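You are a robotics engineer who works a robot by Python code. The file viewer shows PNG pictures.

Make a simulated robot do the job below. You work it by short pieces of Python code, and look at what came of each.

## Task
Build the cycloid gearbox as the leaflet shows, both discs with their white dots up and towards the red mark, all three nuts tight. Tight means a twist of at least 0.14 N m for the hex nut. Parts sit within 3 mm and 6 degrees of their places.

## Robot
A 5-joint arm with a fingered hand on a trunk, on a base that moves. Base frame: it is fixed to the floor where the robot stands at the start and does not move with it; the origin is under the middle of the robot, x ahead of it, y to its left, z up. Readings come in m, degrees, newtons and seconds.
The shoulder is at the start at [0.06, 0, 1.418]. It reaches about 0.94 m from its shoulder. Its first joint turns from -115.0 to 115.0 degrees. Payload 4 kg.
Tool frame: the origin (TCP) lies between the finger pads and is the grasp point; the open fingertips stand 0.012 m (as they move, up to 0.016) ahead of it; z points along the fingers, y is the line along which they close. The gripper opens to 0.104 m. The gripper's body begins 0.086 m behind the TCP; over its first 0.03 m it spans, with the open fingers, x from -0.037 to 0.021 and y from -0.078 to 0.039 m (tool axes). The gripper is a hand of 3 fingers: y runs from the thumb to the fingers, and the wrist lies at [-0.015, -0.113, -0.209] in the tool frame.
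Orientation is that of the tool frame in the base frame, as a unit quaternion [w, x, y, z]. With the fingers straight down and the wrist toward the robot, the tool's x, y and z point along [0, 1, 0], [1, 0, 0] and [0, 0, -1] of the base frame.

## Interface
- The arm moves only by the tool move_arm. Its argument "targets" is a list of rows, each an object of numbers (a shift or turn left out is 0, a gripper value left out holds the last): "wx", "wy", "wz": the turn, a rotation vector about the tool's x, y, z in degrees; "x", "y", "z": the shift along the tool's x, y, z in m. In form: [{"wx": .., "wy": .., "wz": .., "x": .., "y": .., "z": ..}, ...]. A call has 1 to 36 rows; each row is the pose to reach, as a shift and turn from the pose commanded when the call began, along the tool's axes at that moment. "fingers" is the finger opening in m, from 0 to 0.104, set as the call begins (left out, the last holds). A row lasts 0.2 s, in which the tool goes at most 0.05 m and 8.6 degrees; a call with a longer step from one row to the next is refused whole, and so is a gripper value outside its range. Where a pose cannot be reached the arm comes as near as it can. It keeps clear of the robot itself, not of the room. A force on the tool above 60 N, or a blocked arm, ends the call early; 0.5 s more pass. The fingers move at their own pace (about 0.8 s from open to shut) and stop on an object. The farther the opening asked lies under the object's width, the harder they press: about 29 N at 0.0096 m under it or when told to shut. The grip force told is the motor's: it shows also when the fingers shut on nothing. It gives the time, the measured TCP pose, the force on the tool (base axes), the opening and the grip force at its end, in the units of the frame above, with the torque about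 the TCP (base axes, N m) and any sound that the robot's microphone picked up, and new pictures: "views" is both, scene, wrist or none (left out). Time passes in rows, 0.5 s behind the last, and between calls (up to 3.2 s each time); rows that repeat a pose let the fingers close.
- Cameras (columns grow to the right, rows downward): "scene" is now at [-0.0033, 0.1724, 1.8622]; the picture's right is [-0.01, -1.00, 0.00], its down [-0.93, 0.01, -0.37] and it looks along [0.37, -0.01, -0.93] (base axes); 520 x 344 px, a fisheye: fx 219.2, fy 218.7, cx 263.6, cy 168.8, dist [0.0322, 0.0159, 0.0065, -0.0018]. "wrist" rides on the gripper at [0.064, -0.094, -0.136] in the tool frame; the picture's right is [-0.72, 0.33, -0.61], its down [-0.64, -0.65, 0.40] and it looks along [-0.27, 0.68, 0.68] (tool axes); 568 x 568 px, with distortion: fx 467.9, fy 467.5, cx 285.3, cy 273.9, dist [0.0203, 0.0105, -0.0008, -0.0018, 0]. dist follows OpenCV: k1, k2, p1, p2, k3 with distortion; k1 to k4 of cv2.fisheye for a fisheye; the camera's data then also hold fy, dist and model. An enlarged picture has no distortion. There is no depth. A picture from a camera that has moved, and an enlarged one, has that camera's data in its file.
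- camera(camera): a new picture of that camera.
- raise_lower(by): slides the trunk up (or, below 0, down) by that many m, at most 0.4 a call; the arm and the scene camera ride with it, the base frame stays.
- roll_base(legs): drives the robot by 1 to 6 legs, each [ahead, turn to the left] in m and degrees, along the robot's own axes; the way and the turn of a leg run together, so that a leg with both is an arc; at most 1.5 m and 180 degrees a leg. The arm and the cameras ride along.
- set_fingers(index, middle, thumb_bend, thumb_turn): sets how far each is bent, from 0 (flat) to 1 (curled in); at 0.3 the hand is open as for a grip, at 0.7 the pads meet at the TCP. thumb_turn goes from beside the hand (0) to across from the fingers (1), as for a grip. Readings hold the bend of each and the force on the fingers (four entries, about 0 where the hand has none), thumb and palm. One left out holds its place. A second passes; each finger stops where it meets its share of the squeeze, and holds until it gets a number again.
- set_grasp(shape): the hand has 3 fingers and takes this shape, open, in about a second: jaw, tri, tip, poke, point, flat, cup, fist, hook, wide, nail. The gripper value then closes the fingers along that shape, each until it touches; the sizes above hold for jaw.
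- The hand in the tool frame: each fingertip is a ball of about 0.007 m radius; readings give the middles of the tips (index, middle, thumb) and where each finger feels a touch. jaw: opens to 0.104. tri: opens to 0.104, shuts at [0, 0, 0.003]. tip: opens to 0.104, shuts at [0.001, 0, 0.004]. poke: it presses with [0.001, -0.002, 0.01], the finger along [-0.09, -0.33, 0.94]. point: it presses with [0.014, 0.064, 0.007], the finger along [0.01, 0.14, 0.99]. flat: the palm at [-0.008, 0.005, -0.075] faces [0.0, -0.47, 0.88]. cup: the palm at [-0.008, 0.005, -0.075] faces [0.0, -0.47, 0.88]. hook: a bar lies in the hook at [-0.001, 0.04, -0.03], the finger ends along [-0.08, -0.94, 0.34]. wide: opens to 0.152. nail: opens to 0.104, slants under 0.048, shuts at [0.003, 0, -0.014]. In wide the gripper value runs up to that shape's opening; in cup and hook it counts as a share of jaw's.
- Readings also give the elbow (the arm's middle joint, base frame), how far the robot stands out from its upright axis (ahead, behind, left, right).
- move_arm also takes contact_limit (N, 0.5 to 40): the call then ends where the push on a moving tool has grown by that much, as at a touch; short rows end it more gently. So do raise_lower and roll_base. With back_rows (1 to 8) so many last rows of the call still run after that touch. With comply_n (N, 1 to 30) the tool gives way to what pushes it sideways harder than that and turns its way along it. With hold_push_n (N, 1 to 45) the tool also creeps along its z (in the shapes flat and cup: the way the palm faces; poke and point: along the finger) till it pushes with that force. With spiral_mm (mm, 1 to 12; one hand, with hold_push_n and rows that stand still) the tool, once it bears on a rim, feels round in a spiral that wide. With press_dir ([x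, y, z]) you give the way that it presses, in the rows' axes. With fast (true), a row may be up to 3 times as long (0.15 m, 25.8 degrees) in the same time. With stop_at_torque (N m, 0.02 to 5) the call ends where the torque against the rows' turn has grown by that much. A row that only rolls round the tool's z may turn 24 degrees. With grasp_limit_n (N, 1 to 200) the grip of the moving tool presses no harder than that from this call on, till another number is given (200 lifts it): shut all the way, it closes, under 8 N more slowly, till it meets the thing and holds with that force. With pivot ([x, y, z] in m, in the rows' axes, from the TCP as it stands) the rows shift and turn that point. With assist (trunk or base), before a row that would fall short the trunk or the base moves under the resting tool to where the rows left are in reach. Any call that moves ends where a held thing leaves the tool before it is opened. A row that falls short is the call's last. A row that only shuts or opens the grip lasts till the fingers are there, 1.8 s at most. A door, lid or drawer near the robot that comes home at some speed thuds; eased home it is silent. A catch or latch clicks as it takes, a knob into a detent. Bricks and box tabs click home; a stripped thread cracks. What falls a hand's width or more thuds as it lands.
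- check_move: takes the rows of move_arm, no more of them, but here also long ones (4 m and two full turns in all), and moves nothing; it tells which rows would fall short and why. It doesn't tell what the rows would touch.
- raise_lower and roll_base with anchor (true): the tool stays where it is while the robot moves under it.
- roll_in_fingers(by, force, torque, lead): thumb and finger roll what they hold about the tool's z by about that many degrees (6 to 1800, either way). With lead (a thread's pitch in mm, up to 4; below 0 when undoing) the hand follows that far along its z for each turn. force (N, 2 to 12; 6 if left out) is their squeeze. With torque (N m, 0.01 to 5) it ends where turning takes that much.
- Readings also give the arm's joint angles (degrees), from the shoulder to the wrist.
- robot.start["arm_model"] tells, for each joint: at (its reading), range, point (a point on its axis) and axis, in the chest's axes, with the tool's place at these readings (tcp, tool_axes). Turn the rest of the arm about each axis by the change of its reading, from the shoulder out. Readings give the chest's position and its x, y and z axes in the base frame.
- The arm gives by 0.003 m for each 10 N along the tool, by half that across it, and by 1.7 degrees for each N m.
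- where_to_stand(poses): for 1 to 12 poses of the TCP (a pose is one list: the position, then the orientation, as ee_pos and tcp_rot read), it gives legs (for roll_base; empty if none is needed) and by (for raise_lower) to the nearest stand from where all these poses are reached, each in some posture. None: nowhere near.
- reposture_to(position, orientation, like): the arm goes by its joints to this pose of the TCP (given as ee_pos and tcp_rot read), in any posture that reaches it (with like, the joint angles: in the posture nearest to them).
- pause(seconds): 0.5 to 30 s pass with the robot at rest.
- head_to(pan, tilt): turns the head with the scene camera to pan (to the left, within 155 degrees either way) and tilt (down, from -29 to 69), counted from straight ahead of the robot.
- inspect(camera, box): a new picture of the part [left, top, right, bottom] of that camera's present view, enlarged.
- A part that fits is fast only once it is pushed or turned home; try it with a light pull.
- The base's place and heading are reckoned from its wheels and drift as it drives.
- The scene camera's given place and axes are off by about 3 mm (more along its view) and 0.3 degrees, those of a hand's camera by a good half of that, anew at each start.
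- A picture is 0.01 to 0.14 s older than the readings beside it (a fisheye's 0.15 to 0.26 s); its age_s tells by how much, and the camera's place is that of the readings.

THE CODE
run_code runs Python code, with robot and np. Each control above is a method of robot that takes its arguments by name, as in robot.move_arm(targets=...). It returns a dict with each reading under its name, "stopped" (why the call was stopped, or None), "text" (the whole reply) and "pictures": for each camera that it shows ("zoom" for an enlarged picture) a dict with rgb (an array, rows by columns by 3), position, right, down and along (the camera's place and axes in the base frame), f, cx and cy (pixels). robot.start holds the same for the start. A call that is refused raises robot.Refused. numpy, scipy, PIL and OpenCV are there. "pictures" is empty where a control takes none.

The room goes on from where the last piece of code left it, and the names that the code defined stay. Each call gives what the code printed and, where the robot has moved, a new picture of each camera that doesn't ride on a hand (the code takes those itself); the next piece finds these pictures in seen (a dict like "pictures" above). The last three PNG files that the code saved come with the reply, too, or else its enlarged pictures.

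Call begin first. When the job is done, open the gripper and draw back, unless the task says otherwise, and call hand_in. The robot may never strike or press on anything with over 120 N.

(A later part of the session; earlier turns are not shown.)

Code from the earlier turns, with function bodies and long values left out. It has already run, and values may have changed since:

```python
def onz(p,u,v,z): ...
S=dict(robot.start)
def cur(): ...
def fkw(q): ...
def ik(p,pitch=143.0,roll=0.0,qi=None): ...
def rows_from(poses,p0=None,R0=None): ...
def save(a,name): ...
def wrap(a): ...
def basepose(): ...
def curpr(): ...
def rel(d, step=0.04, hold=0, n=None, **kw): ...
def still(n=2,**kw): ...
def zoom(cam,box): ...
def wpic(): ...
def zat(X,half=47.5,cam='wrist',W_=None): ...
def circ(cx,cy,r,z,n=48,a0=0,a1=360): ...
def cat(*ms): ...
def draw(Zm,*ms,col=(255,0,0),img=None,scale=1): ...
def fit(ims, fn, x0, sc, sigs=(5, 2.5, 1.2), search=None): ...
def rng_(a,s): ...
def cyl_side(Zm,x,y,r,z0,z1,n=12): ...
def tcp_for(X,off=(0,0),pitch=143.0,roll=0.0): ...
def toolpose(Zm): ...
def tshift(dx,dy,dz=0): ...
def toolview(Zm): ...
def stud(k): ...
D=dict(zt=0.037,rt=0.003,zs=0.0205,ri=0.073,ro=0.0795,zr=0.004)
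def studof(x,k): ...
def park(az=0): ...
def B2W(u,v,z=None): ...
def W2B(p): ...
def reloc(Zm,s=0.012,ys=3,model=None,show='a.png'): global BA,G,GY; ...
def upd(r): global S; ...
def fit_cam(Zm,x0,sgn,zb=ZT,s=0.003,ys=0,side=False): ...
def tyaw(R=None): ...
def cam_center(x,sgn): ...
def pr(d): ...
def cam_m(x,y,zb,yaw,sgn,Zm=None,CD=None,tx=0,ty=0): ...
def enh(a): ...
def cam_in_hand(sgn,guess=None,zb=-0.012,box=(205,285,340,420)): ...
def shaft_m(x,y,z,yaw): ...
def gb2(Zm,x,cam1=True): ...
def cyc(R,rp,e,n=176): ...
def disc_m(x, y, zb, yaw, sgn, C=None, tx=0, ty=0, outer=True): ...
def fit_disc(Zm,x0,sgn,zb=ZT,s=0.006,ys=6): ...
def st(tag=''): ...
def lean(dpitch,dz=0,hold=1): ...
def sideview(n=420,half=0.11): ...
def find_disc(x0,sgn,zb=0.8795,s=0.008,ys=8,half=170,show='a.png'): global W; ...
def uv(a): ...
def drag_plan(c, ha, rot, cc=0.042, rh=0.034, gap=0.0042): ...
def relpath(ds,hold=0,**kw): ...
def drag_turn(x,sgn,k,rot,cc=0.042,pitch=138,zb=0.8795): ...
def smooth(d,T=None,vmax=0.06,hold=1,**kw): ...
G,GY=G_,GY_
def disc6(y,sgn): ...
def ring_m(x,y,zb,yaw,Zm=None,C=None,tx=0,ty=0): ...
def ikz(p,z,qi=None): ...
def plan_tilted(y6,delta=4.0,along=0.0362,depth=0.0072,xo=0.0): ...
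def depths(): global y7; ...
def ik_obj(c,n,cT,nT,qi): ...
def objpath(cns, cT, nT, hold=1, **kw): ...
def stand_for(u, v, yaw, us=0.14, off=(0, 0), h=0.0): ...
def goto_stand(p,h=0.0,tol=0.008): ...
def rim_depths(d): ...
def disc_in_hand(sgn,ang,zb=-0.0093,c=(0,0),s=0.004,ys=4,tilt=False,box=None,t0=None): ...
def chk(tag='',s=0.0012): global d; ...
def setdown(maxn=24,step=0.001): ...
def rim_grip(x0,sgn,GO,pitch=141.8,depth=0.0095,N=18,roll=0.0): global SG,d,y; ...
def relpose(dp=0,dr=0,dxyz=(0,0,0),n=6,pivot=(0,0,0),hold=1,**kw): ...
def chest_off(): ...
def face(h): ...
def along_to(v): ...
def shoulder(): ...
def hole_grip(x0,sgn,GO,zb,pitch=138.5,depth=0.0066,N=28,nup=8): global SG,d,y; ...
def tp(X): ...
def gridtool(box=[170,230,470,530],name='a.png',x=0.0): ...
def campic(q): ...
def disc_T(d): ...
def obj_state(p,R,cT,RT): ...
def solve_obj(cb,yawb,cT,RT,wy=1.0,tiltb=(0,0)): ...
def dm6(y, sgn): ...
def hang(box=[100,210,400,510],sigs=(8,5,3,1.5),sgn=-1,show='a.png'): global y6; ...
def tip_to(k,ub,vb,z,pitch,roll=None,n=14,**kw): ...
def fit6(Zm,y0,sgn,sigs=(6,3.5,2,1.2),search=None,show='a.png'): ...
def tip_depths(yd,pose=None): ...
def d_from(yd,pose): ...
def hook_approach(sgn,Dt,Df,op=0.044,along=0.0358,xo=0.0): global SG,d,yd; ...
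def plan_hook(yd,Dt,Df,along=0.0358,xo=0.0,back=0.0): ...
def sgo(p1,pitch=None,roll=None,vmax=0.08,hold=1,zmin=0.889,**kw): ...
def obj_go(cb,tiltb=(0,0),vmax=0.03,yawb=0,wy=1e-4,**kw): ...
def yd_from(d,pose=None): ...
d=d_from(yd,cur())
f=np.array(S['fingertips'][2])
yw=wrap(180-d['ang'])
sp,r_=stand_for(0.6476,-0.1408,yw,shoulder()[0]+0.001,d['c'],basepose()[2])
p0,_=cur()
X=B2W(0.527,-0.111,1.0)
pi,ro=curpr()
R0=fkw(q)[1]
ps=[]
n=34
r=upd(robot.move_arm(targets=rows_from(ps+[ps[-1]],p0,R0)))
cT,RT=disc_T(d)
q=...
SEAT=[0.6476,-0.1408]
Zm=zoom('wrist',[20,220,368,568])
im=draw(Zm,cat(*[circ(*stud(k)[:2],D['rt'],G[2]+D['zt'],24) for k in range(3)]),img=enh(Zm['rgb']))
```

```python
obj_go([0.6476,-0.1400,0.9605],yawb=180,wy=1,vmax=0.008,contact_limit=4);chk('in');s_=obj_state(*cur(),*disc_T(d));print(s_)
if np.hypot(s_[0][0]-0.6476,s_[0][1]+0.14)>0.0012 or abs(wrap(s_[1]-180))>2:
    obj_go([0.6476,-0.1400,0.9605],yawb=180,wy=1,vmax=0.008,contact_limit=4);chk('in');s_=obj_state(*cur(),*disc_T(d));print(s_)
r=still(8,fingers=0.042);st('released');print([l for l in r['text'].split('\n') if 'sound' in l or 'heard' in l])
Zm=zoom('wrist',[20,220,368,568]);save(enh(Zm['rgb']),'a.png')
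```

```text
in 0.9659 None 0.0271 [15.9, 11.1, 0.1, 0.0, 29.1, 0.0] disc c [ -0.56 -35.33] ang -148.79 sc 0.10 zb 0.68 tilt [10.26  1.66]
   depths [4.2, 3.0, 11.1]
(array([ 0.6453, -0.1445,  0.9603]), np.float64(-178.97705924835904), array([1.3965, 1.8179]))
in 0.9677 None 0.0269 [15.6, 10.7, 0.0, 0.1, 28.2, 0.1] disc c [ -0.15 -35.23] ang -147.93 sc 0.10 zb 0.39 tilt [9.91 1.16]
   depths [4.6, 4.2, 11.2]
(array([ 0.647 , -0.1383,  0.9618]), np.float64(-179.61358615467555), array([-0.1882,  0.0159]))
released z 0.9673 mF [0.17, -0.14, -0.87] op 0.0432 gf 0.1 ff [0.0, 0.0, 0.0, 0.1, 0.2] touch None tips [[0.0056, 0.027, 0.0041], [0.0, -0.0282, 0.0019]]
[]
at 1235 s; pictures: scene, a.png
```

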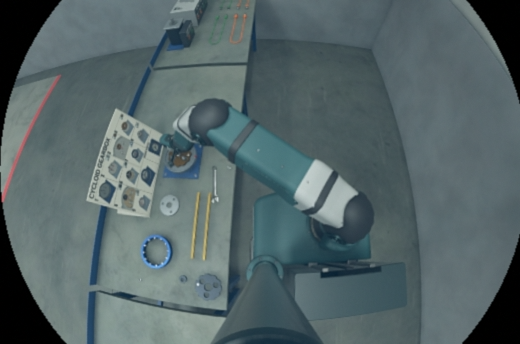

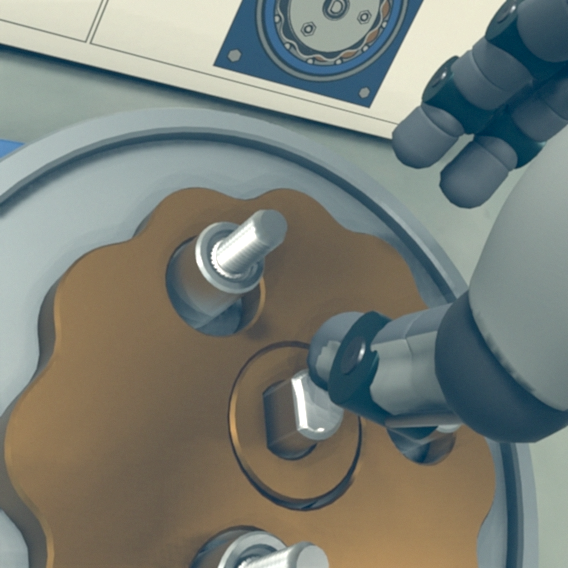

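```python
r=rel([0,0,0.04])
r=sgo(B2W(0.60,-0.15,1.04),155,0)
W=wpic();Zm=zat(G+[0,0,0.01],160)
def gbm(Zm,x,y,z,yaw,zlo=0.010,rim=True):
    ms=[]
    for k,a in enumerate((30,150,270)):
        sx,sy=x+0.034*np.cos(np.radians(a+yaw)),y+0.034*np.sin(np.radians(a+yaw))
        ms+=[circ(sx,sy,D['rt'],z+D['zt'],24),cyl_side(Zm,sx,sy,0.004,z+D['zs']+0.001,z+D['zt']-0.001,8),circ(sx,sy,0.008,z+0.02,32)]
        if zlo<0.018: ms+=[cyl_side(Zm,sx,sy,0.008,z+zlo,z+0.019,8)]
    if rim:
        o=np.array(Zm['position']);a=np.degrees(np.arctan2(y-o[1],x-o[0]))
        ms+=[circ(x,y,D['ri'],z,60,a-80,a+80),circ(x,y,D['ro'],z+D['zr'],100)]
    return cat(*ms)
reloc(Zm,s=0.003,model=lambda x:gbm(Zm,*x),show='b.png')
yo,sc=fit6(Zm,np.r_[B2W(0.6476,-0.1408,G[2]+0.0098),0,0,np.radians(wrap(GY+180))],-1)
print(D)
```

```text
reloc [ 1.1381 -0.9478] 0.8302973505737299 0.17641149566454062
sc 0.28 top centre [ 0.6473 -0.142   0.9386] dot -179.6 tilt(u,v) [0.4 0.3]
{'zt': 0.037, 'rt': 0.003, 'zs': 0.0205, 'ri': 0.073, 'ro': 0.0795, 'zr': 0.004}
at 1239 s; pictures: scene, b.png, a.png
```

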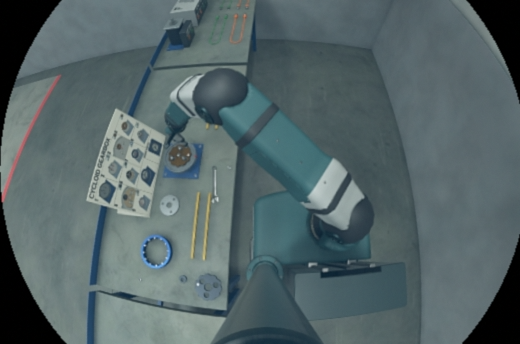

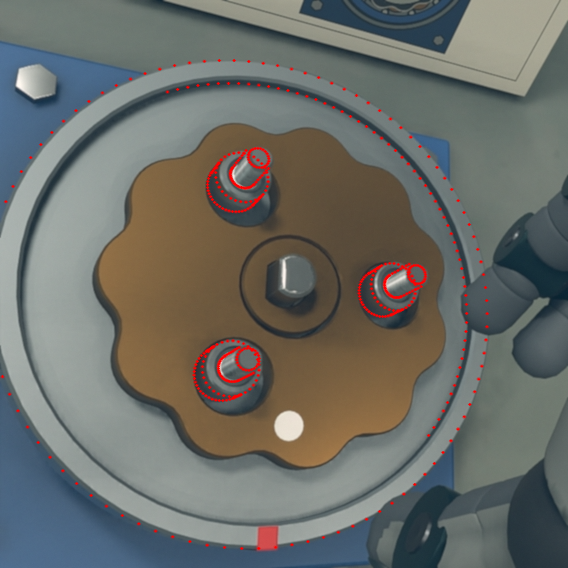

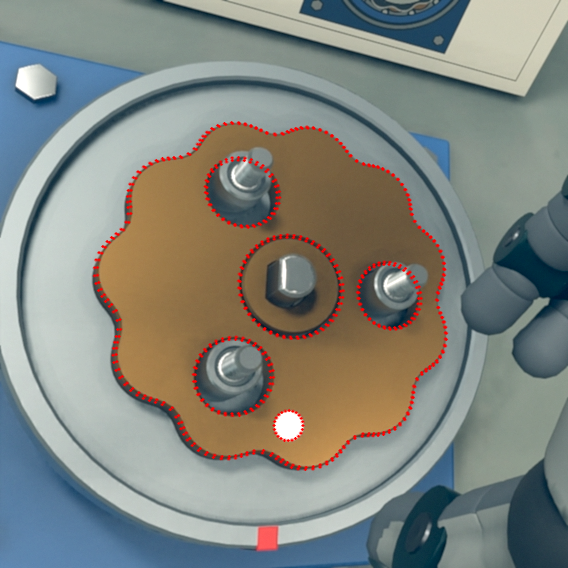

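```python
Zm=zat(G+[0,0,0.015],50)
im=draw(Zm,shaft_m(G[0],G[1],G[2],GY+90),img=enh(Zm['rgb']));save(im,'a.png')
```

```text
at 1239 s; pictures: a.png
```

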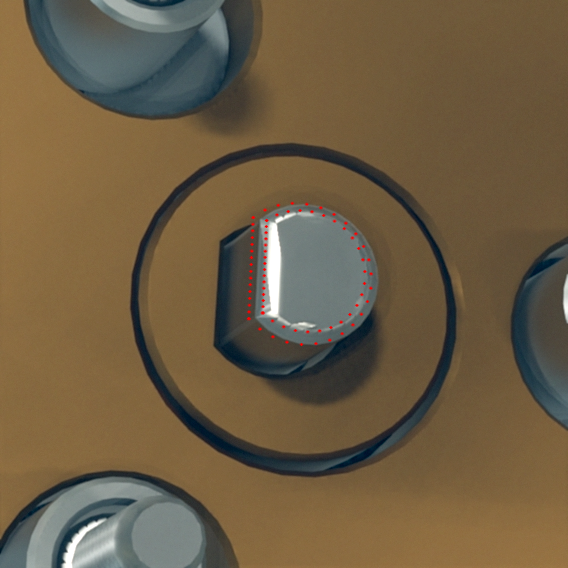

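```python
r=sgo(B2W(0.53,0.10,1.03),150,0,vmax=0.15)
upd(robot.set_grasp(shape='tip'));still(3,fingers=0.048,grasp_limit_n=9)
along_to(0.475)
r=sgo(B2W(0.555,0.375,0.975),150,0,vmax=0.12)
W=wpic();save(enh(W['rgb']),'b.png')
Zm=zat(B2W(0.58,0.40,0.885),60);save(enh(Zm['rgb']),'a.png');print(tyaw()-GY,S['fingertips'])
```

```text
base [  0.0661   0.4707 -88.8868] None
-6.2857827758644405 [[0.0008, 0.0315, 0.0037], [-0.0092, -0.0043, -0.0473], [-0.0004, -0.0323, 0.003]]
at 1248 s; pictures: scene, b.png, a.png
```

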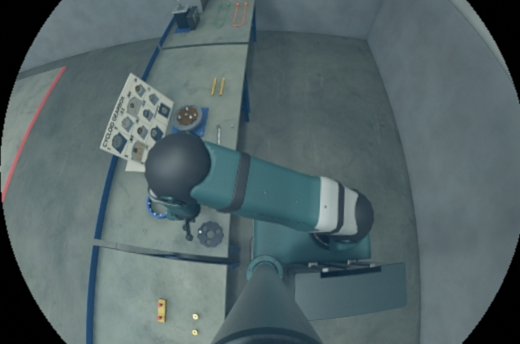

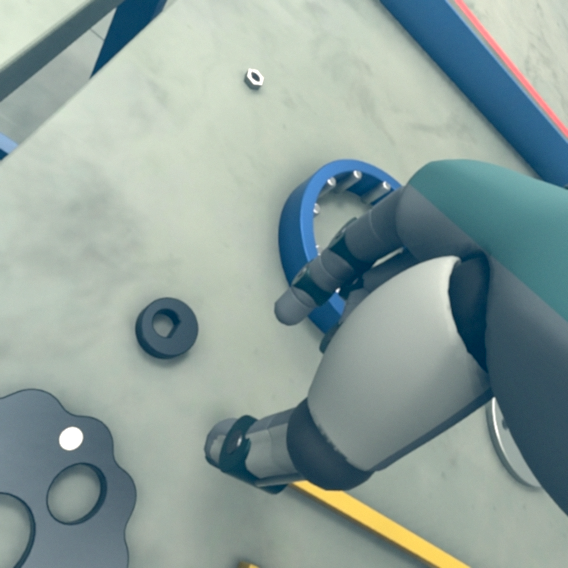

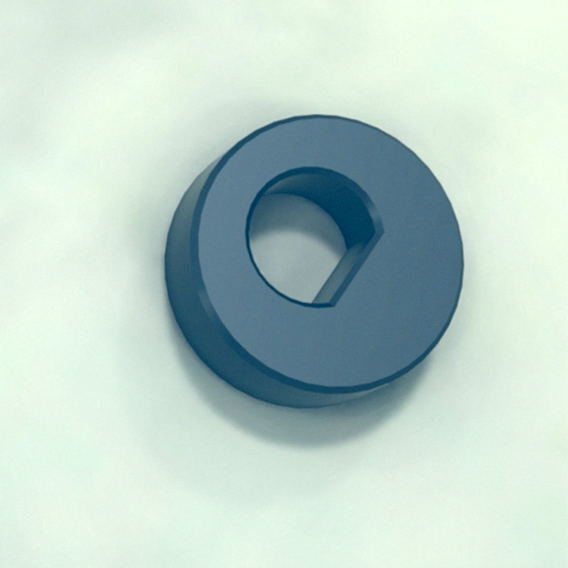

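```python
c=onz(Zm,305,238,0.8895);xc,sc=fit_cam(Zm,[c[0],c[1],GY-95],1,zb=0.8797,s=0.003,ys=16,side=True);print(W2B(xc[:2]),xc[2]-GY,sc)
save(draw(Zm,cam_m(xc[0],xc[1],0.8797,xc[2],1,Zm),img=enh(Zm['rgb'])),'b.png')
cc=cam_center(xc,1)
r=sgo(tcp_for([*cc,0.915]),143,0,vmax=0.05)
Zm=zoom('wrist',(170,290,330,450));xc,sc=fit_cam(Zm,xc,1,zb=0.8797,s=0.003,side=True);print(W2B(xc[:2]),xc[2]-GY,sc);assert sc>0.1
pt,Rt=toolpose(Zm);e=cam_center(xc,1)-pt[:2];print(e)
rel([*e,0]);r=rel([0,0,0.890-pt[2]],step=0.002,contact_limit=3.5);st()
dc=cam_in_hand(1,xc[2]-tyaw());pr(dc);save(dc['im'],'a.png')
```

```text
[0.5847 0.4003] -94.07794315518814 0.251798162378775
[0.5839 0.3998] -96.81902915303102 0.19407051956509203
[ 0.0004 -0.0007]
STOP stopped in row 13: the force on the tool changed by as much as was asked; the commanded pose now lies on the row's line, as far along as the tool got
 z 0.8924 mF None op 0.0478 gf 0.0 ff [0.7, 0.1, 0.1, 0.1, 0.6] touch [[0.0029, 0.0329, 0.0116], None, [0.004, -0.0353, 0.0124]] tips [[0.0008, 0.0315, 0.0037], [-0.0004, -0.0323, 0.003]]
{'hole': array([ 2.86, -0.09]), 'c': array([ 0.36, -0.22]), 'ang': -93.03, 'sc': 0.21}
at 1255 s; pictures: scene, b.png, a.png
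```

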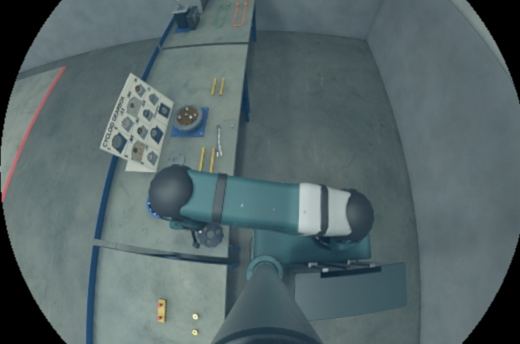

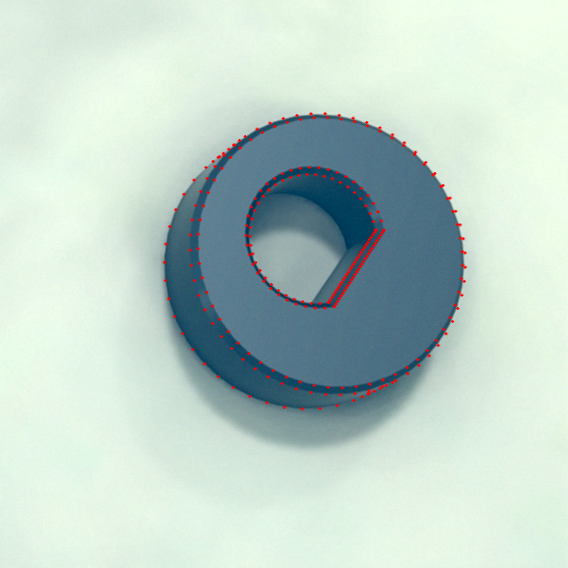

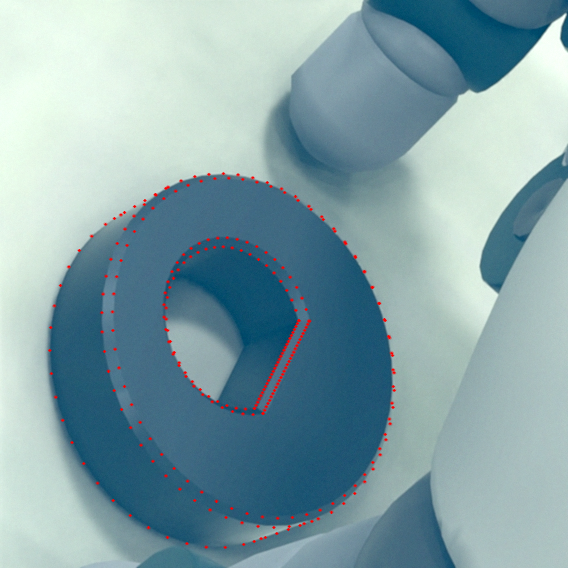

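```python
rel([0,0,0.0006])
ang=dc['ang'];ims=[]
for it in range(4):
    need=wrap(90-ang)
    if it==0: need=183
    if abs(need)<7: break
    by=-np.sign(need)*max(6,min(abs(need)/1.42,70))
    r=upd(robot.roll_in_fingers(by=float(by),force=4));print('by',by,S.get('fingers rolled'),S.get('strokes'),r['stopped'],S['opening'])
    dc=cam_in_hand(1,None,zb=-0.0125);pr(dc);ang=dc['ang'];ims.append(dc['im'])
    if np.linalg.norm(dc['c'])>0.003: break
save(np.hstack(ims[-3:]),'a.png')
```

```text
by -70 -67.0 3 None 0.0366
{'hole': array([-6.62, -2.54]), 'c': array([-6.3 , -0.06]), 'ang': 7.25, 'sc': 0.17}
at 1264 s; pictures: scene, a.png
```

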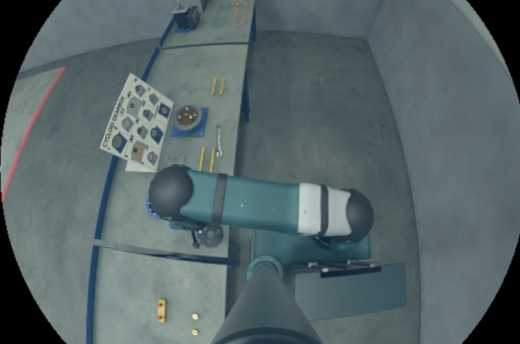

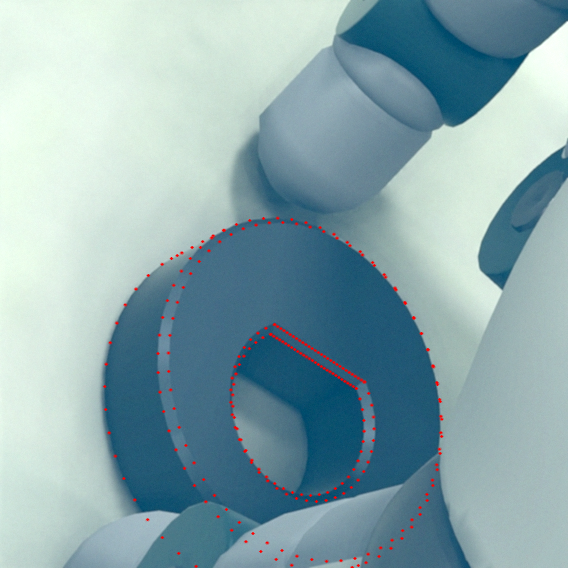

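```python
ims=[]
for it in range(4):
    if np.linalg.norm(dc['c']-[0.0004,0])>0.0012:
        still(3,fingers=0.042);rel([0,0,0.001]);tshift(dc['c'][0]-0.0004,dc['c'][1]);rel([0,0,-0.001],contact_limit=3.5)
    need=wrap(90-dc['ang'])
    if abs(need)<6: break
    by=-np.sign(need)*max(6,min(abs(need)/1.45,60))
    r=upd(robot.roll_in_fingers(by=float(by),force=4));print('by',by,S.get('fingers rolled'),S.get('strokes'),r['stopped'],S['opening'])
    dc=cam_in_hand(1,None,zb=-0.0125);pr(dc);ims.append(dc['im'])
dc=cam_in_hand(1,dc['ang'],zb=-0.0125);pr(dc);ims.append(dc['im']);st()
save(np.hstack(ims[-3:]),'a.png')
```

```text
by -57.07136989646893 -56.0 2 None 0.0345
{'hole': array([-3.53,  1.77]), 'c': array([-5.87,  2.63]), 'ang': -69.73, 'sc': 0.05}
by -60.0 0.0 0 thumb and finger are shut, and hold nothing between them 0.0
{'hole': array([-4.79, -0.57]), 'c': array([-2.35, -1.12]), 'ang': 102.75, 'sc': 0.06}
by 8.790105840578862 0.0 0 thumb and finger are shut, and hold nothing between them 0.0
{'hole': array([-9.37,  4.25]), 'c': array([-7.43,  5.82]), 'ang': 50.96, 'sc': 0.08}
by -26.925411781739655 0.0 0 thumb and finger are shut, and hold nothing between them 0.0001
{'hole': array([ 1.48, -5.13]), 'c': array([-0.76, -4.02]), 'ang': -63.63, 'sc': 0.05}
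{'hole': array([ 1.49, -5.1 ]), 'c': array([-0.75, -3.99]), 'ang': -63.82, 'sc': 0.05}
 z 0.8921 mF [0.07, 0.05, 0.11] op 0.0001 gf 4.0 ff [0.1, 0.0, 0.0, 0.0, 0.1] touch None tips [[0.0018, 0.0033, 0.0048], [0.0003, -0.0077, 0.0026]]
at 1289 s; pictures: scene, a.png
```

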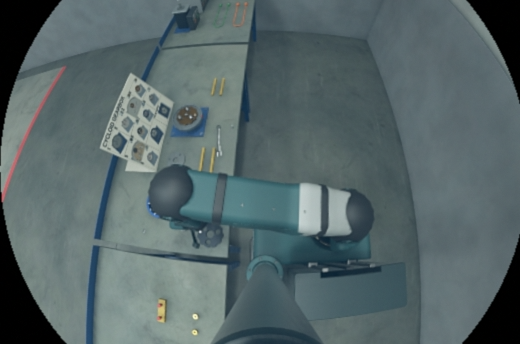

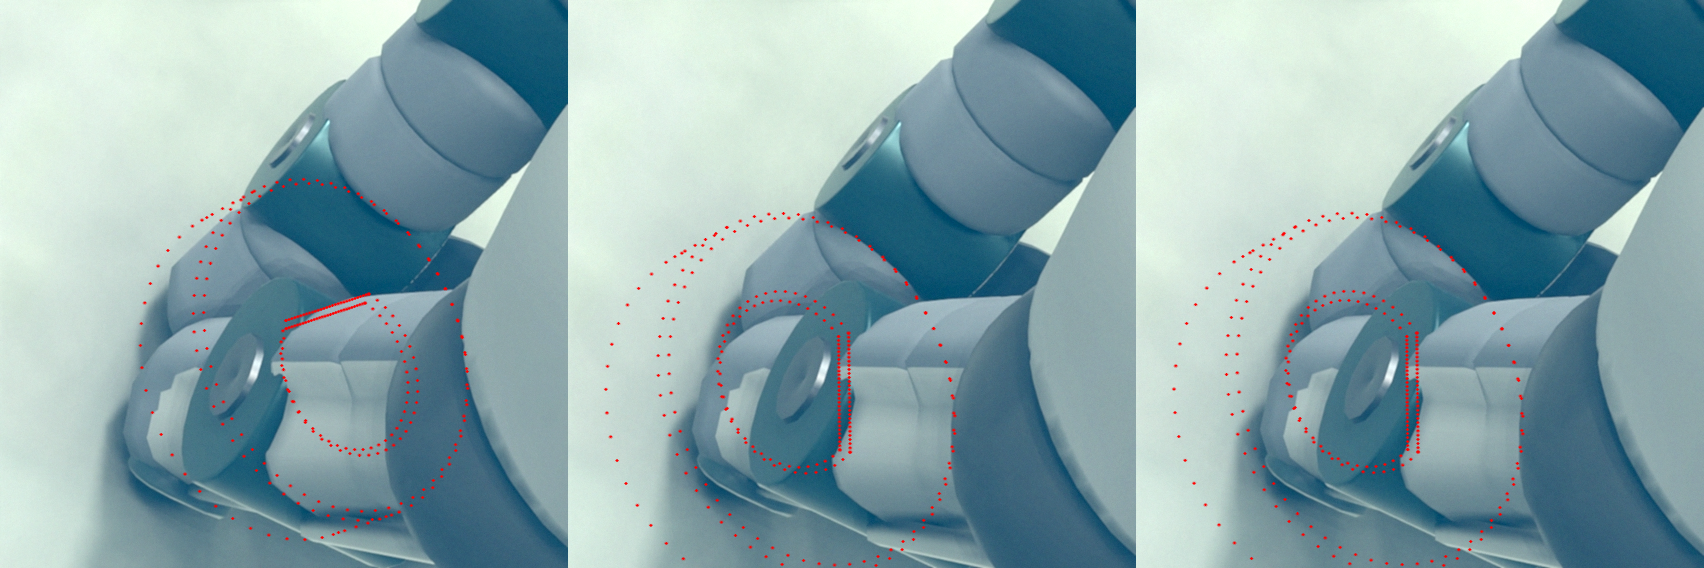

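```python
rel([0,0,0.03],step=0.01);still(4,fingers=0.048)
r=sgo(B2W(0.565,0.355,0.955),148,0)
W=wpic();save(enh(W['rgb']),'b.png')
```

```text
at 1293 s; pictures: scene, b.png
```

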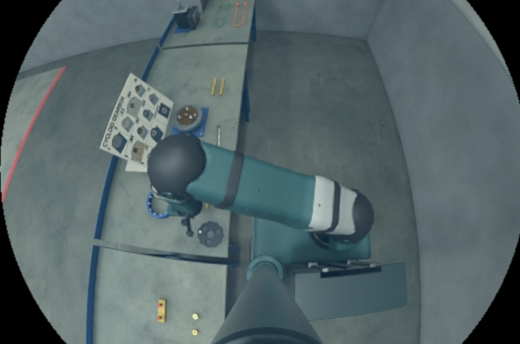

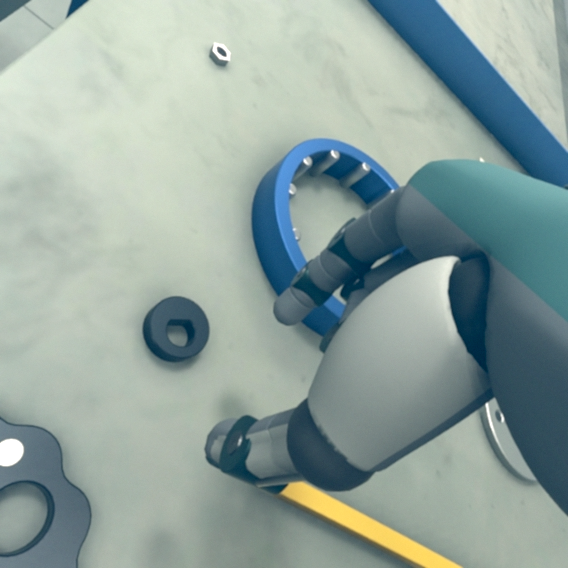

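```python
Zm=zoom('wrist',[126,278,226,378]);c=onz(W,178,332,0.8895)
xc,sc=fit_cam(Zm,[c[0],c[1],GY+30],1,zb=0.8797,s=0.003,ys=40,side=True);print(W2B(xc[:2]),xc[2]-GY,sc);assert sc>0.12
r=sgo(tcp_for([*cam_center(xc,1),0.912]),143,0,vmax=0.05)
Zm=zoom('wrist',(170,290,330,450));xc,sc=fit_cam(Zm,xc,1,zb=0.8797,s=0.003,side=True);print(W2B(xc[:2]),xc[2]-GY,sc);assert sc>0.1
pt,Rt=toolpose(Zm);e=cam_center(xc,1)-pt[:2]
rel([*e,0]);r=rel([0,0,0.890-pt[2]],step=0.002,contact_limit=3.5);rel([0,0,0.0006]);st()
dc=cam_in_hand(1,xc[2]-tyaw(),zb=-0.0125);pr(dc);ims=[dc['im']]
for it in range(5):
    assert dc['sc']>0.12
    if np.linalg.norm(dc['c']-[0.0004,0])>0.0013:
        still(3,fingers=0.042);rel(tshift(dc['c'][0]-0.0004,dc['c'][1],0));dc=cam_in_hand(1,dc['ang'],zb=-0.0125);pr(dc)
    need=wrap(90-dc['ang'])
    if abs(need)<5: break
    by=-np.sign(need)*max(6,min(abs(need)/1.45,25))
    r=upd(robot.roll_in_fingers(by=float(by),force=4));print('by',by,S.get('fingers rolled'),S.get('strokes'),r['stopped'],S['opening'])
    dc=cam_in_hand(1,dc['ang']-1.45*by,zb=-0.0125);pr(dc);ims.append(dc['im'])
save(np.hstack(ims[-3:]),'a.png')
```

```text
[0.5896 0.3732] 28.64832903257178 0.22648313284457672
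[0.5895 0.3725] 30.08037776319965 0.20164152759501217
STOP stopped in row 12: the force on the tool changed by as much as was asked; the commanded pose now lies on the row's line, as far along as the tool got
 z 0.8932 mF None op 0.0478 gf 0.0 ff [0.0, 0.1, 0.0, 0.0, 0.1] touch None tips [[-0.002, 0.0303, 0.0043], [-0.0001, -0.0319, 0.0027]]
{'hole': array([ 0.48, -1.04]), 'c': array([1.97, 0.96]), 'ang': 36.7, 'sc': 0.2}
{'hole': array([-1.08, -3.41]), 'c': array([ 0.43, -1.41]), 'ang': 36.91, 'sc': 0.18}
by -25.0 -23.0 2 None 0.0369
{'hole': array([-3.68, -1.43]), 'c': array([-1.33, -0.56]), 'ang': 69.84, 'sc': 0.16}
{'hole': array([-2.72, -0.77]), 'c': array([-0.37,  0.1 ]), 'ang': 69.63, 'sc': 0.17}
by -14.049519437896148 -12.0 2 None 0.0326
{'hole': array([-5.63, -1.45]), 'c': array([-3.13, -1.44]), 'ang': 89.87, 'sc': 0.16}
{'hole': array([-3.03,  0.53]), 'c': array([-0.53,  0.5 ]), 'ang': 90.68, 'sc': 0.18}
at 1318 s; pictures: scene, a.png
```

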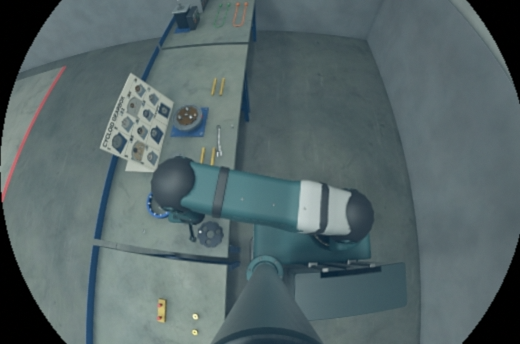

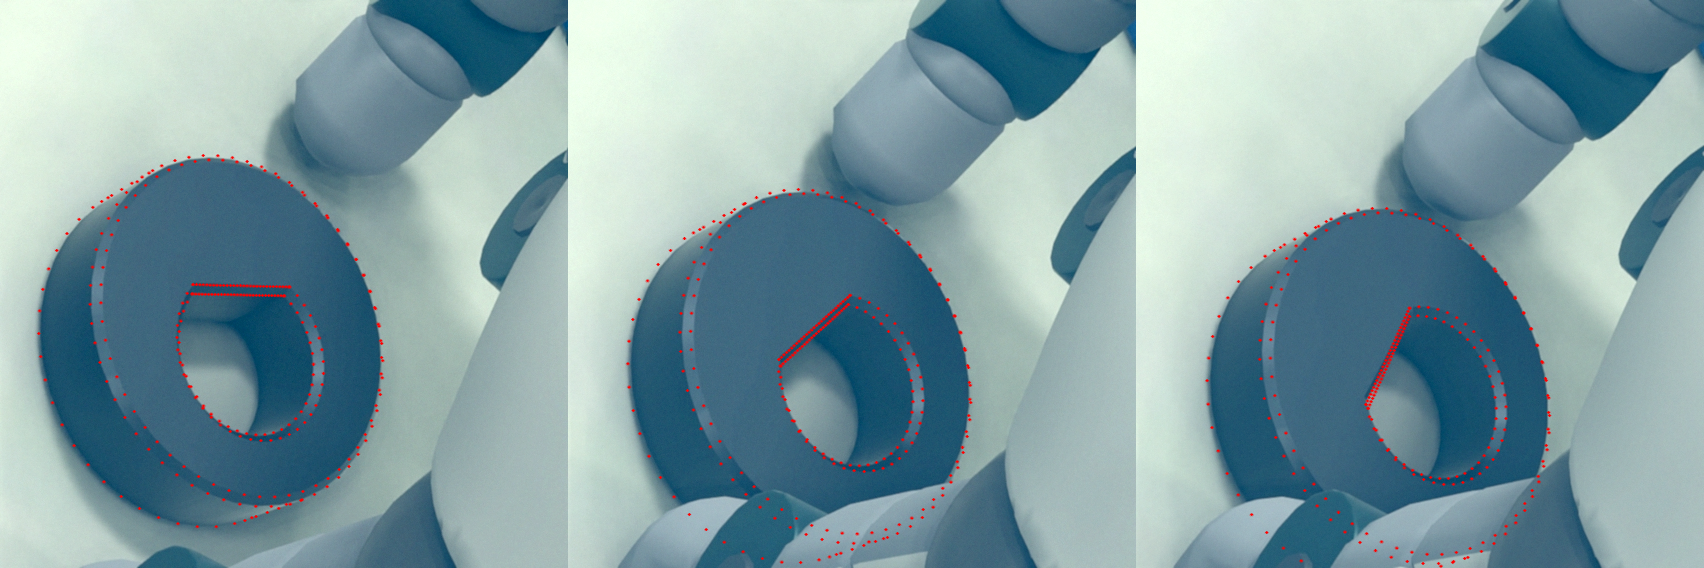

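```python
print(S['fingertips'],cur()[0][2])
still(10,fingers=0.0,grasp_limit_n=9);st('shut');dc=cam_in_hand(1,90,zb=-0.0125);pr(dc)
smooth([0,0,0.015],vmax=0.02);st('up');dc=cam_in_hand(1,90,zb=-0.0125);pr(dc);save(dc['im'],'a.png')
```

```text
[[-0.0003, 0.0284, 0.0046], [-0.0092, -0.0043, -0.0474], [0.0003, -0.0278, 0.0023]] 0.8922
shut z 0.8923 mF [-0.09, 0.03, 0.39] op 0.0289 gf 9.2 ff [7.0, 0.0, 0.0, 0.0, 6.9] touch [[0.001, 0.0166, 0.004], None, [-0.0004, -0.0148, 0.0039]] tips [[-0.0004, 0.0207, 0.0041], [0.0002, -0.0213, 0.004]]
{'hole': array([-3.04,  0.08]), 'c': array([-0.54,  0.01]), 'ang': 91.6, 'sc': 0.17}
up z 0.9076 mF None op 0.0222 gf 8.8 ff [6.1, 0.1, 0.0, 0.1, 7.0] touch [[0.0005, 0.0119, 0.004], None, [-0.0042, -0.0182, 0.0111]] tips [[0.001, 0.0154, 0.0031], [0.0001, -0.0167, 0.0029]]
{'hole': array([-2.63, -5.03]), 'c': array([-0.39, -3.91]), 'ang': 63.59, 'sc': 0.08}
at 1323 s; pictures: scene, a.png
```

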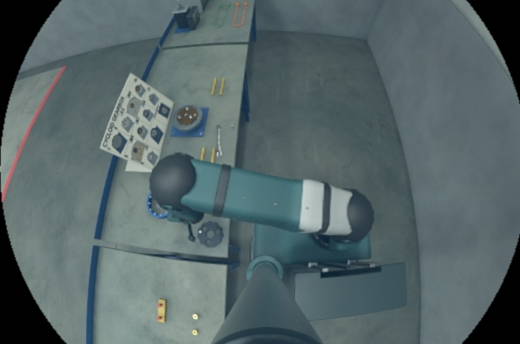

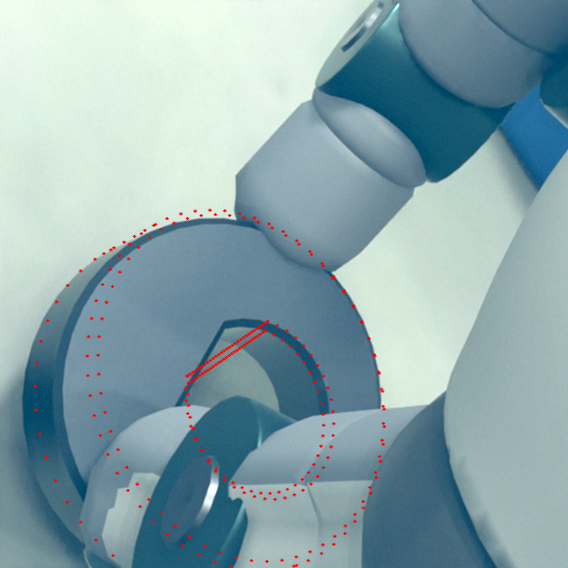

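```python
r=rel([0,0,-0.010],step=0.0015,contact_limit=3);st()
still(5,fingers=0.046);st()
rel([0,0,0.906-cur()[0][2]])
Zm=zoom('wrist',(170,290,330,450));c=cur()[0];xc,sc=fit_cam(Zm,[c[0],c[1],tyaw()+90],1,zb=0.8797,s=0.009,ys=16,side=True);print(W2B(xc[:2]),xc[2]-tyaw(),sc)
save(draw(Zm,cam_m(xc[0],xc[1],0.8797,xc[2],1,Zm),img=enh(Zm['rgb'])),'a.png')
```

```text
z 0.8993 mF None op 0.0212 gf 9.0 ff [7.0, 0.0, 0.0, 0.0, 7.3] touch [[0.0015, 0.0125, 0.0047], None, [-0.0041, -0.017, 0.0114]] tips [[0.0013, 0.015, 0.004], [0.0001, -0.0167, 0.0029]]
 z 0.8981 mF [0.24, 0.08, 0.47] op 0.0466 gf 0.1 ff [0.0, 0.1, 0.0, 0.0, 0.0] touch None tips [[0.0002, 0.0301, 0.0036], [-0.0001, -0.0307, 0.0031]]
[0.5885 0.366 ] 91.56049372514981 0.1964881875337031
at 1327 s; pictures: scene, a.png
```

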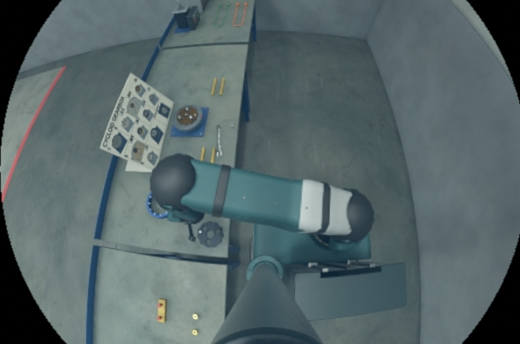

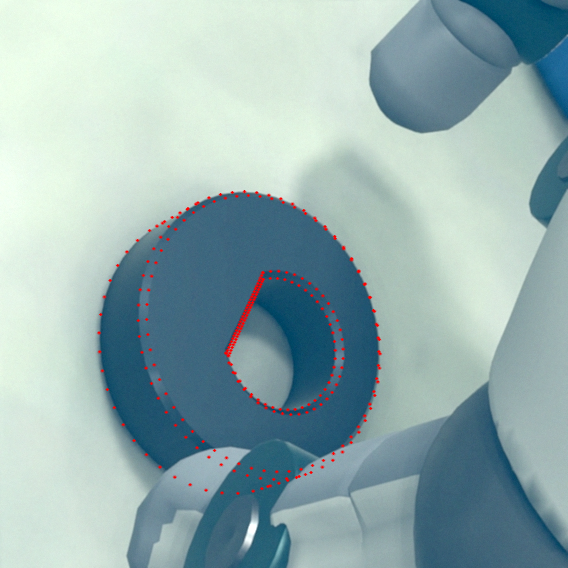

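```python
still(3,fingers=0.038)
Zm=zoom('wrist',(170,290,330,450));xc,sc=fit_cam(Zm,xc,1,zb=0.8797,s=0.002,side=True);pt,Rt=toolpose(Zm);e=cam_center(xc,1)-pt[:2];print(e,sc)
rel([*e,0]);r=rel([0,0,0.890-pt[2]],step=0.002,contact_limit=3.5);st()
dc=cam_in_hand(1,90,zb=-0.0125);pr(dc)
still(8,hold_push_n=7);st('push')
still(10,fingers=0.0,grasp_limit_n=10,hold_push_n=7);st('shut')
for i in range(4):
    rel([0,0,0.002],hold=2);st('up')
def cam6_in_hand(sgn,x0,box=(205,285,340,420)):
    Zm=zoom('wrist',box);T=toolview(Zm)
    f_=lambda x:cam_m(x[0],x[1],x[3],x[2],sgn,T,None,x[4],x[5])
    x,sc=fit(T,f_,x0,[3e-4,3e-4,2,5e-4,2,2],sigs=(4,2.5,1.5));print('cam',np.round([x[0]*1e3,-x[1]*1e3,wrap(x[2]+90),x[3]*1e3,x[4],x[5]],2),'sc %.2f'%sc)
    return x,draw(T,f_(x),img=enh(T['rgb']))
dc=cam_in_hand(1,90,zb=-0.0115);pr(dc);x6,im=cam6_in_hand(1,[*dc['x'],-0.0115,0,0]);save(im,'a.png')
```

```text
[-0.0017 -0.0018] 0.17685860462850084
STOP stopped in row 9: the force on the tool changed by as much as was asked; the commanded pose now lies on the row's line, as far along as the tool got
 z 0.8933 mF None op 0.036 gf 0.0 ff [1.2, 0.1, 0.1, 0.0, 0.1] touch [[0.0026, 0.0282, 0.0119], None, None] tips [[-0.0007, 0.026, 0.0034], [0.0002, -0.0269, 0.0033]]
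{'hole': array([-2.7 ,  0.38]), 'c': array([-0.2 ,  0.29]), 'ang': 91.96, 'sc': 0.19}
push z 0.8928 mF [-0.12, 0.23, 5.77] op 0.0393 gf 0.1 ff [2.2, 0.0, 0.1, 0.0, 3.4] touch [[0.0029, 0.0282, 0.0123], None, [0.0034, -0.0313, 0.0126]] tips [[-0.0007, 0.026, 0.0034], [0.0002, -0.0269, 0.0033]]
shut z 0.8928 mF [-0.21, -0.15, 6.77] op 0.0276 gf 9.7 ff [15.3, 0.0, 0.0, 0.0, 12.0] touch [[0.0011, 0.0189, 0.0069], None, [-0.0001, -0.0168, 0.0045]] tips [[-0.0002, 0.0216, 0.0046], [-0.0005, -0.0195, 0.0024]]
up z 0.893 mF [0.96, -0.07, 2.52] op 0.0273 gf 10.4 ff [11.9, 0.0, 0.0, 0.0, 9.4] touch [[0.0014, 0.0178, 0.0055], None, [-0.0003, -0.0154, 0.0032]] tips [[-0.0002, 0.0216, 0.0046], [-0.0005, -0.0195, 0.0024]]
up z 0.8923 mF [0.11, -0.04, -0.46] op 0.0273 gf 10.5 ff [9.1, 0.0, 0.0, 0.1, 9.1] touch [[0.0001, 0.015, 0.0041], None, [0.0008, -0.0154, 0.0034]] tips [[0.0009, 0.0212, 0.0045], [-0.0005, -0.0195, 0.0024]]
up z 0.8956 mF [-0.23, -0.23, -0.1] op 0.0273 gf 10.2 ff [9.1, 0.1, 0.1, 0.0, 9.1] touch [[0.0012, 0.0164, 0.0041], None, [-0.0005, -0.0148, 0.0028]] tips [[0.0009, 0.0212, 0.0045], [-0.0005, -0.0195, 0.0024]]
up z 0.8971 mF [-0.02, 0.35, -0.38] op 0.0273 gf 9.9 ff [9.2, 0.0, 0.0, 0.0, 9.1] touch [[0.0013, 0.0159, 0.0046], None, [-0.0001, -0.015, 0.0038]] tips [[0.0009, 0.0212, 0.0045], [-0.0005, -0.0195, 0.0024]]
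{'hole': array([-2.19,  0.47]), 'c': array([0.29, 0.22]), 'ang': 95.7, 'sc': 0.14}
cam [ -2.47   0.84  94.1  -11.88   0.4   -1.31] sc 0.16
at 1339 s; pictures: scene, a.png
```

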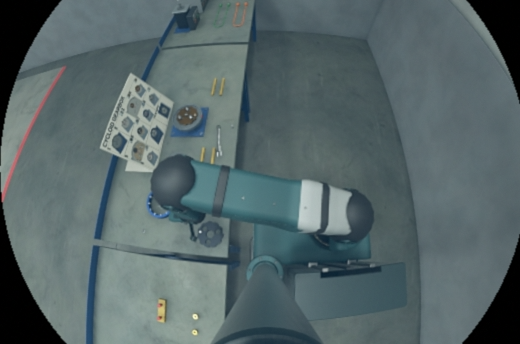

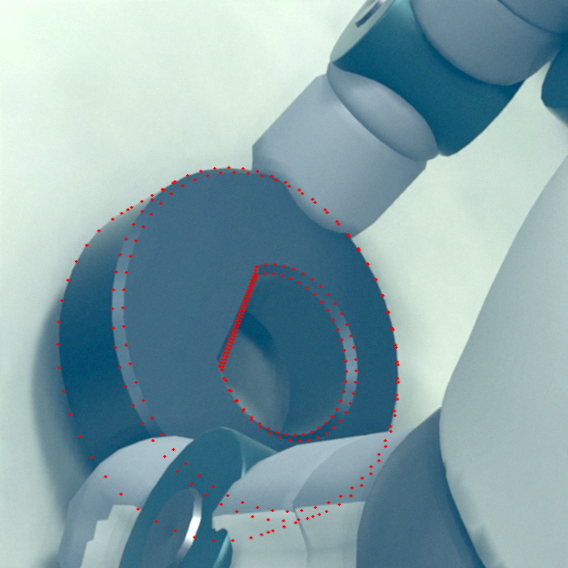

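```python
for dd in ([0,0.0,0.004],[0.01,-0.02,0],[-0.01,0.02,0],[0,0,0.01],[0,0,-0.01]):
    rel(dd,hold=1);print(S['opening'],S['fingertips'][0],S['fingertips'][2],S.get('touch'));x6,im=cam6_in_hand(1,x6)
    if S['opening']<0.025: break
save(im,'a.png')
```

```text
0.0273 [0.0009, 0.0212, 0.0045] [-0.0005, -0.0195, 0.0024] [[0.0018, 0.0158, 0.0042], None, [0.001, -0.0147, 0.003]]
cam [ -2.59   1.03  93.24 -12.14   0.6   -1.03] sc 0.17
0.0273 [0.0009, 0.0212, 0.0045] [-0.0005, -0.0195, 0.0024] [[0.0012, 0.0164, 0.0039], None, [-0.0006, -0.0149, 0.0026]]
cam [ -2.47   0.87  94.85 -11.88   0.54  -1.36] sc 0.17
0.0273 [0.0009, 0.0212, 0.0045] [-0.0005, -0.0195, 0.0024] [[0.0013, 0.0165, 0.0037], None, [0.0002, -0.0155, 0.003]]
cam [ -2.55   1.01  93.2  -12.1    0.74  -0.95] sc 0.18
0.0273 [0.0009, 0.0212, 0.0045] [-0.0005, -0.0195, 0.0024] [[0.0012, 0.016, 0.0034], None, [0.0005, -0.0146, 0.003]]
cam [ -2.63   1.15  91.92 -12.36   0.73  -0.56] sc 0.22
0.0273 [0.0009, 0.0212, 0.0045] [-0.0005, -0.0195, 0.0024] [[0.001, 0.016, 0.0048], None, [0.0007, -0.0149, 0.003]]
cam [ -2.5    0.96  92.02 -12.07   0.96  -0.72] sc 0.17
at 1343 s; pictures: scene, a.png
```

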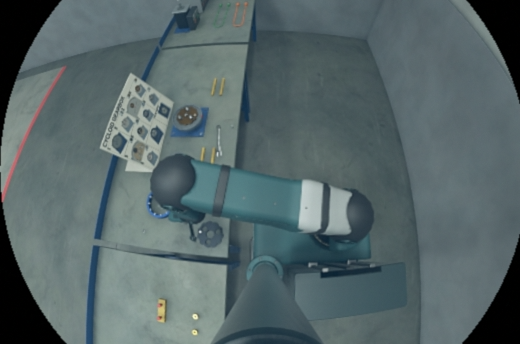

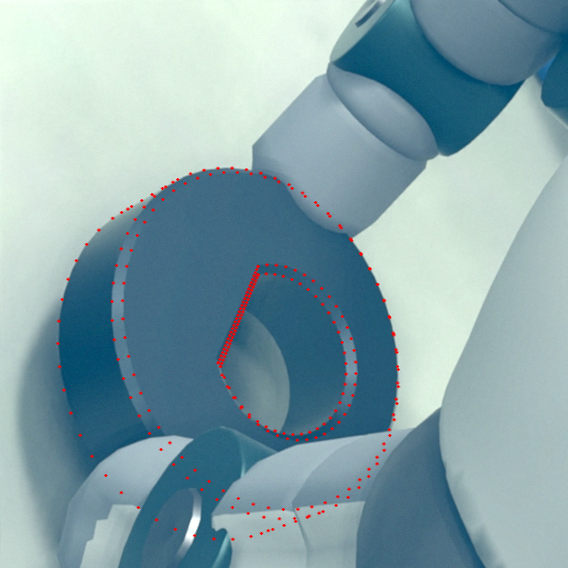

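```python
sgo(B2W(0.585,0.365,0.925),vmax=0.05);sgo(B2W(0.505,0.375,0.935),vmax=0.08);x6,im=cam6_in_hand(1,x6)
sp,r_=stand_for(0.6476,-0.1383,-2.5,0.078,(-0.0025,0.001),-88.9);print(sp)
along_to(0.15);x6,im=cam6_in_hand(1,x6)
sgo(cur()[0]+[0,0,0.06],vmax=0.06)
along_to(sp[1]);x6,im=cam6_in_hand(1,x6);print(W2B(cur()[0]))
sgo(B2W(0.60,-0.165,1.0),vmax=0.08)
W=wpic();Zm=zat(G+[0,0,0.01],170);reloc(Zm,s=0.012,model=lambda x:gbm(Zm,*x),show='b.png');print(shoulder())
```

```text
cam [ -2.65   1.19  91.52 -12.46   0.71  -0.53] sc 0.25
[ 0.0768 -0.066 ]
base [  0.0753   0.1529 -89.3868] None
cam [ -2.64   1.09  90.9  -12.36   0.73  -0.77] sc 0.22
base [  0.0728  -0.0678 -89.8868] None
cam [ -2.71   1.22  91.06 -12.52   0.59  -0.72] sc 0.22
[ 0.5076 -0.1741  0.9949]
reloc [-1.1821 -2.9847] -0.783261418733062 0.1375177474283974
[ 0.0761 -0.1329  1.3605]
at 1355 s; pictures: scene, b.png
```

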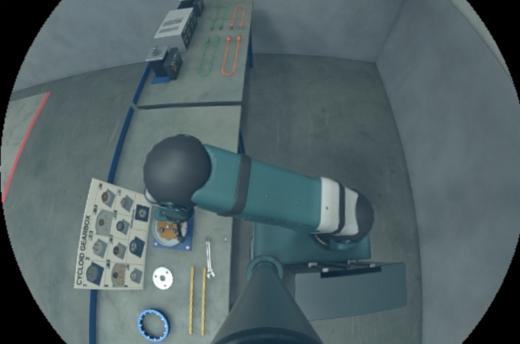

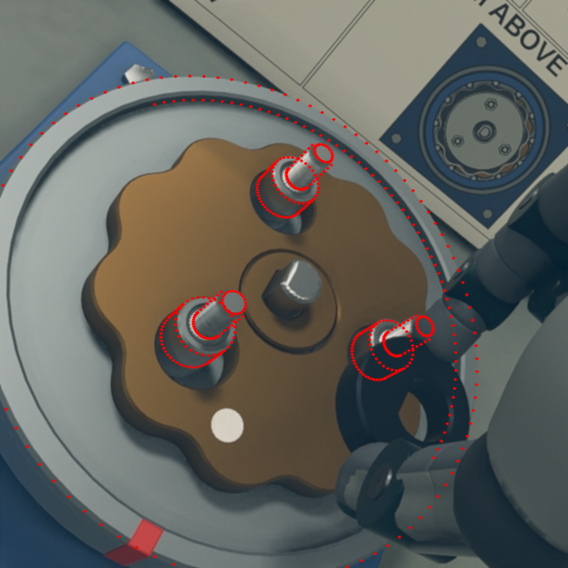

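```python
def cam_err(show='a.png'):
    global x6
    x6,im=cam6_in_hand(1,x6)
    Zm=zoom('wrist',[110,220,400,510]);pt,Rt=toolpose(Zm)
    mod=lambda x:cat(gbm(Zm,x[0],x[1],G[2],x[2],rim=False),disc_m(*(x[:2]+0.0035*uv(x[2]-92)),G[2],x[2]+180.4,-1))
    x,sc=fit(Zm,mod,[G[0],G[1],GY],[4e-4,4e-4,0.3],search=[rng_(0.003,0.001)]*2,sigs=(3,1.8,1.0))
    hT=np.array([x6[0],-x6[1],-x6[3]]);h=pt+Rt@hT
    e=np.r_[x[:2]-h[:2],G[2]+0.021-h[2]];print('sc %.2f'%sc,'err mm',np.round(e*1000,2),'G-fit',np.round((x[:2]-G[:2])*1000,2),'flat yaw',round(wrap(tyaw(Rt)+x6[2]+90-x[2]),1))
    save(np.hstack([draw(Zm,mod(x),img=enh(Zm['rgb'])),im]),show);return e
off=(x6[0],-x6[1],-x6[3])
sgo(tcp_for([G[0],G[1],G[2]+0.045],off),143,0,vmax=0.05)
e=cam_err();rel([e[0],e[1],0]);rel([0,0,e[2]+0.005],step=0.003,contact_limit=3.5)
e=cam_err();st()
```

```text
cam [ -3.4    0.79  90.47 -12.52   0.07   0.1 ] sc 0.20
sc 0.12 err mm [ -0.45   1.67 -23.71] G-fit [-0.11 -0.3 ] flat yaw 88.3
cam [ -3.2    0.47  91.8  -12.01   0.3   -0.18] sc 0.17
sc 0.11 err mm [ 1.53 -0.24 -6.91] G-fit [ 0.43 -1.19] flat yaw 89.7
 z 0.9685 mF None op 0.0265 gf 10.7 ff [9.3, 0.1, 0.0, 0.0, 9.2] touch [[0.0001, 0.016, 0.0042], None, [-0.0006, -0.0145, 0.0028]] tips [[0.0008, 0.0202, 0.0034], [-0.0008, -0.0208, 0.0032]]
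at 1359 s; pictures: scene, a.png
```

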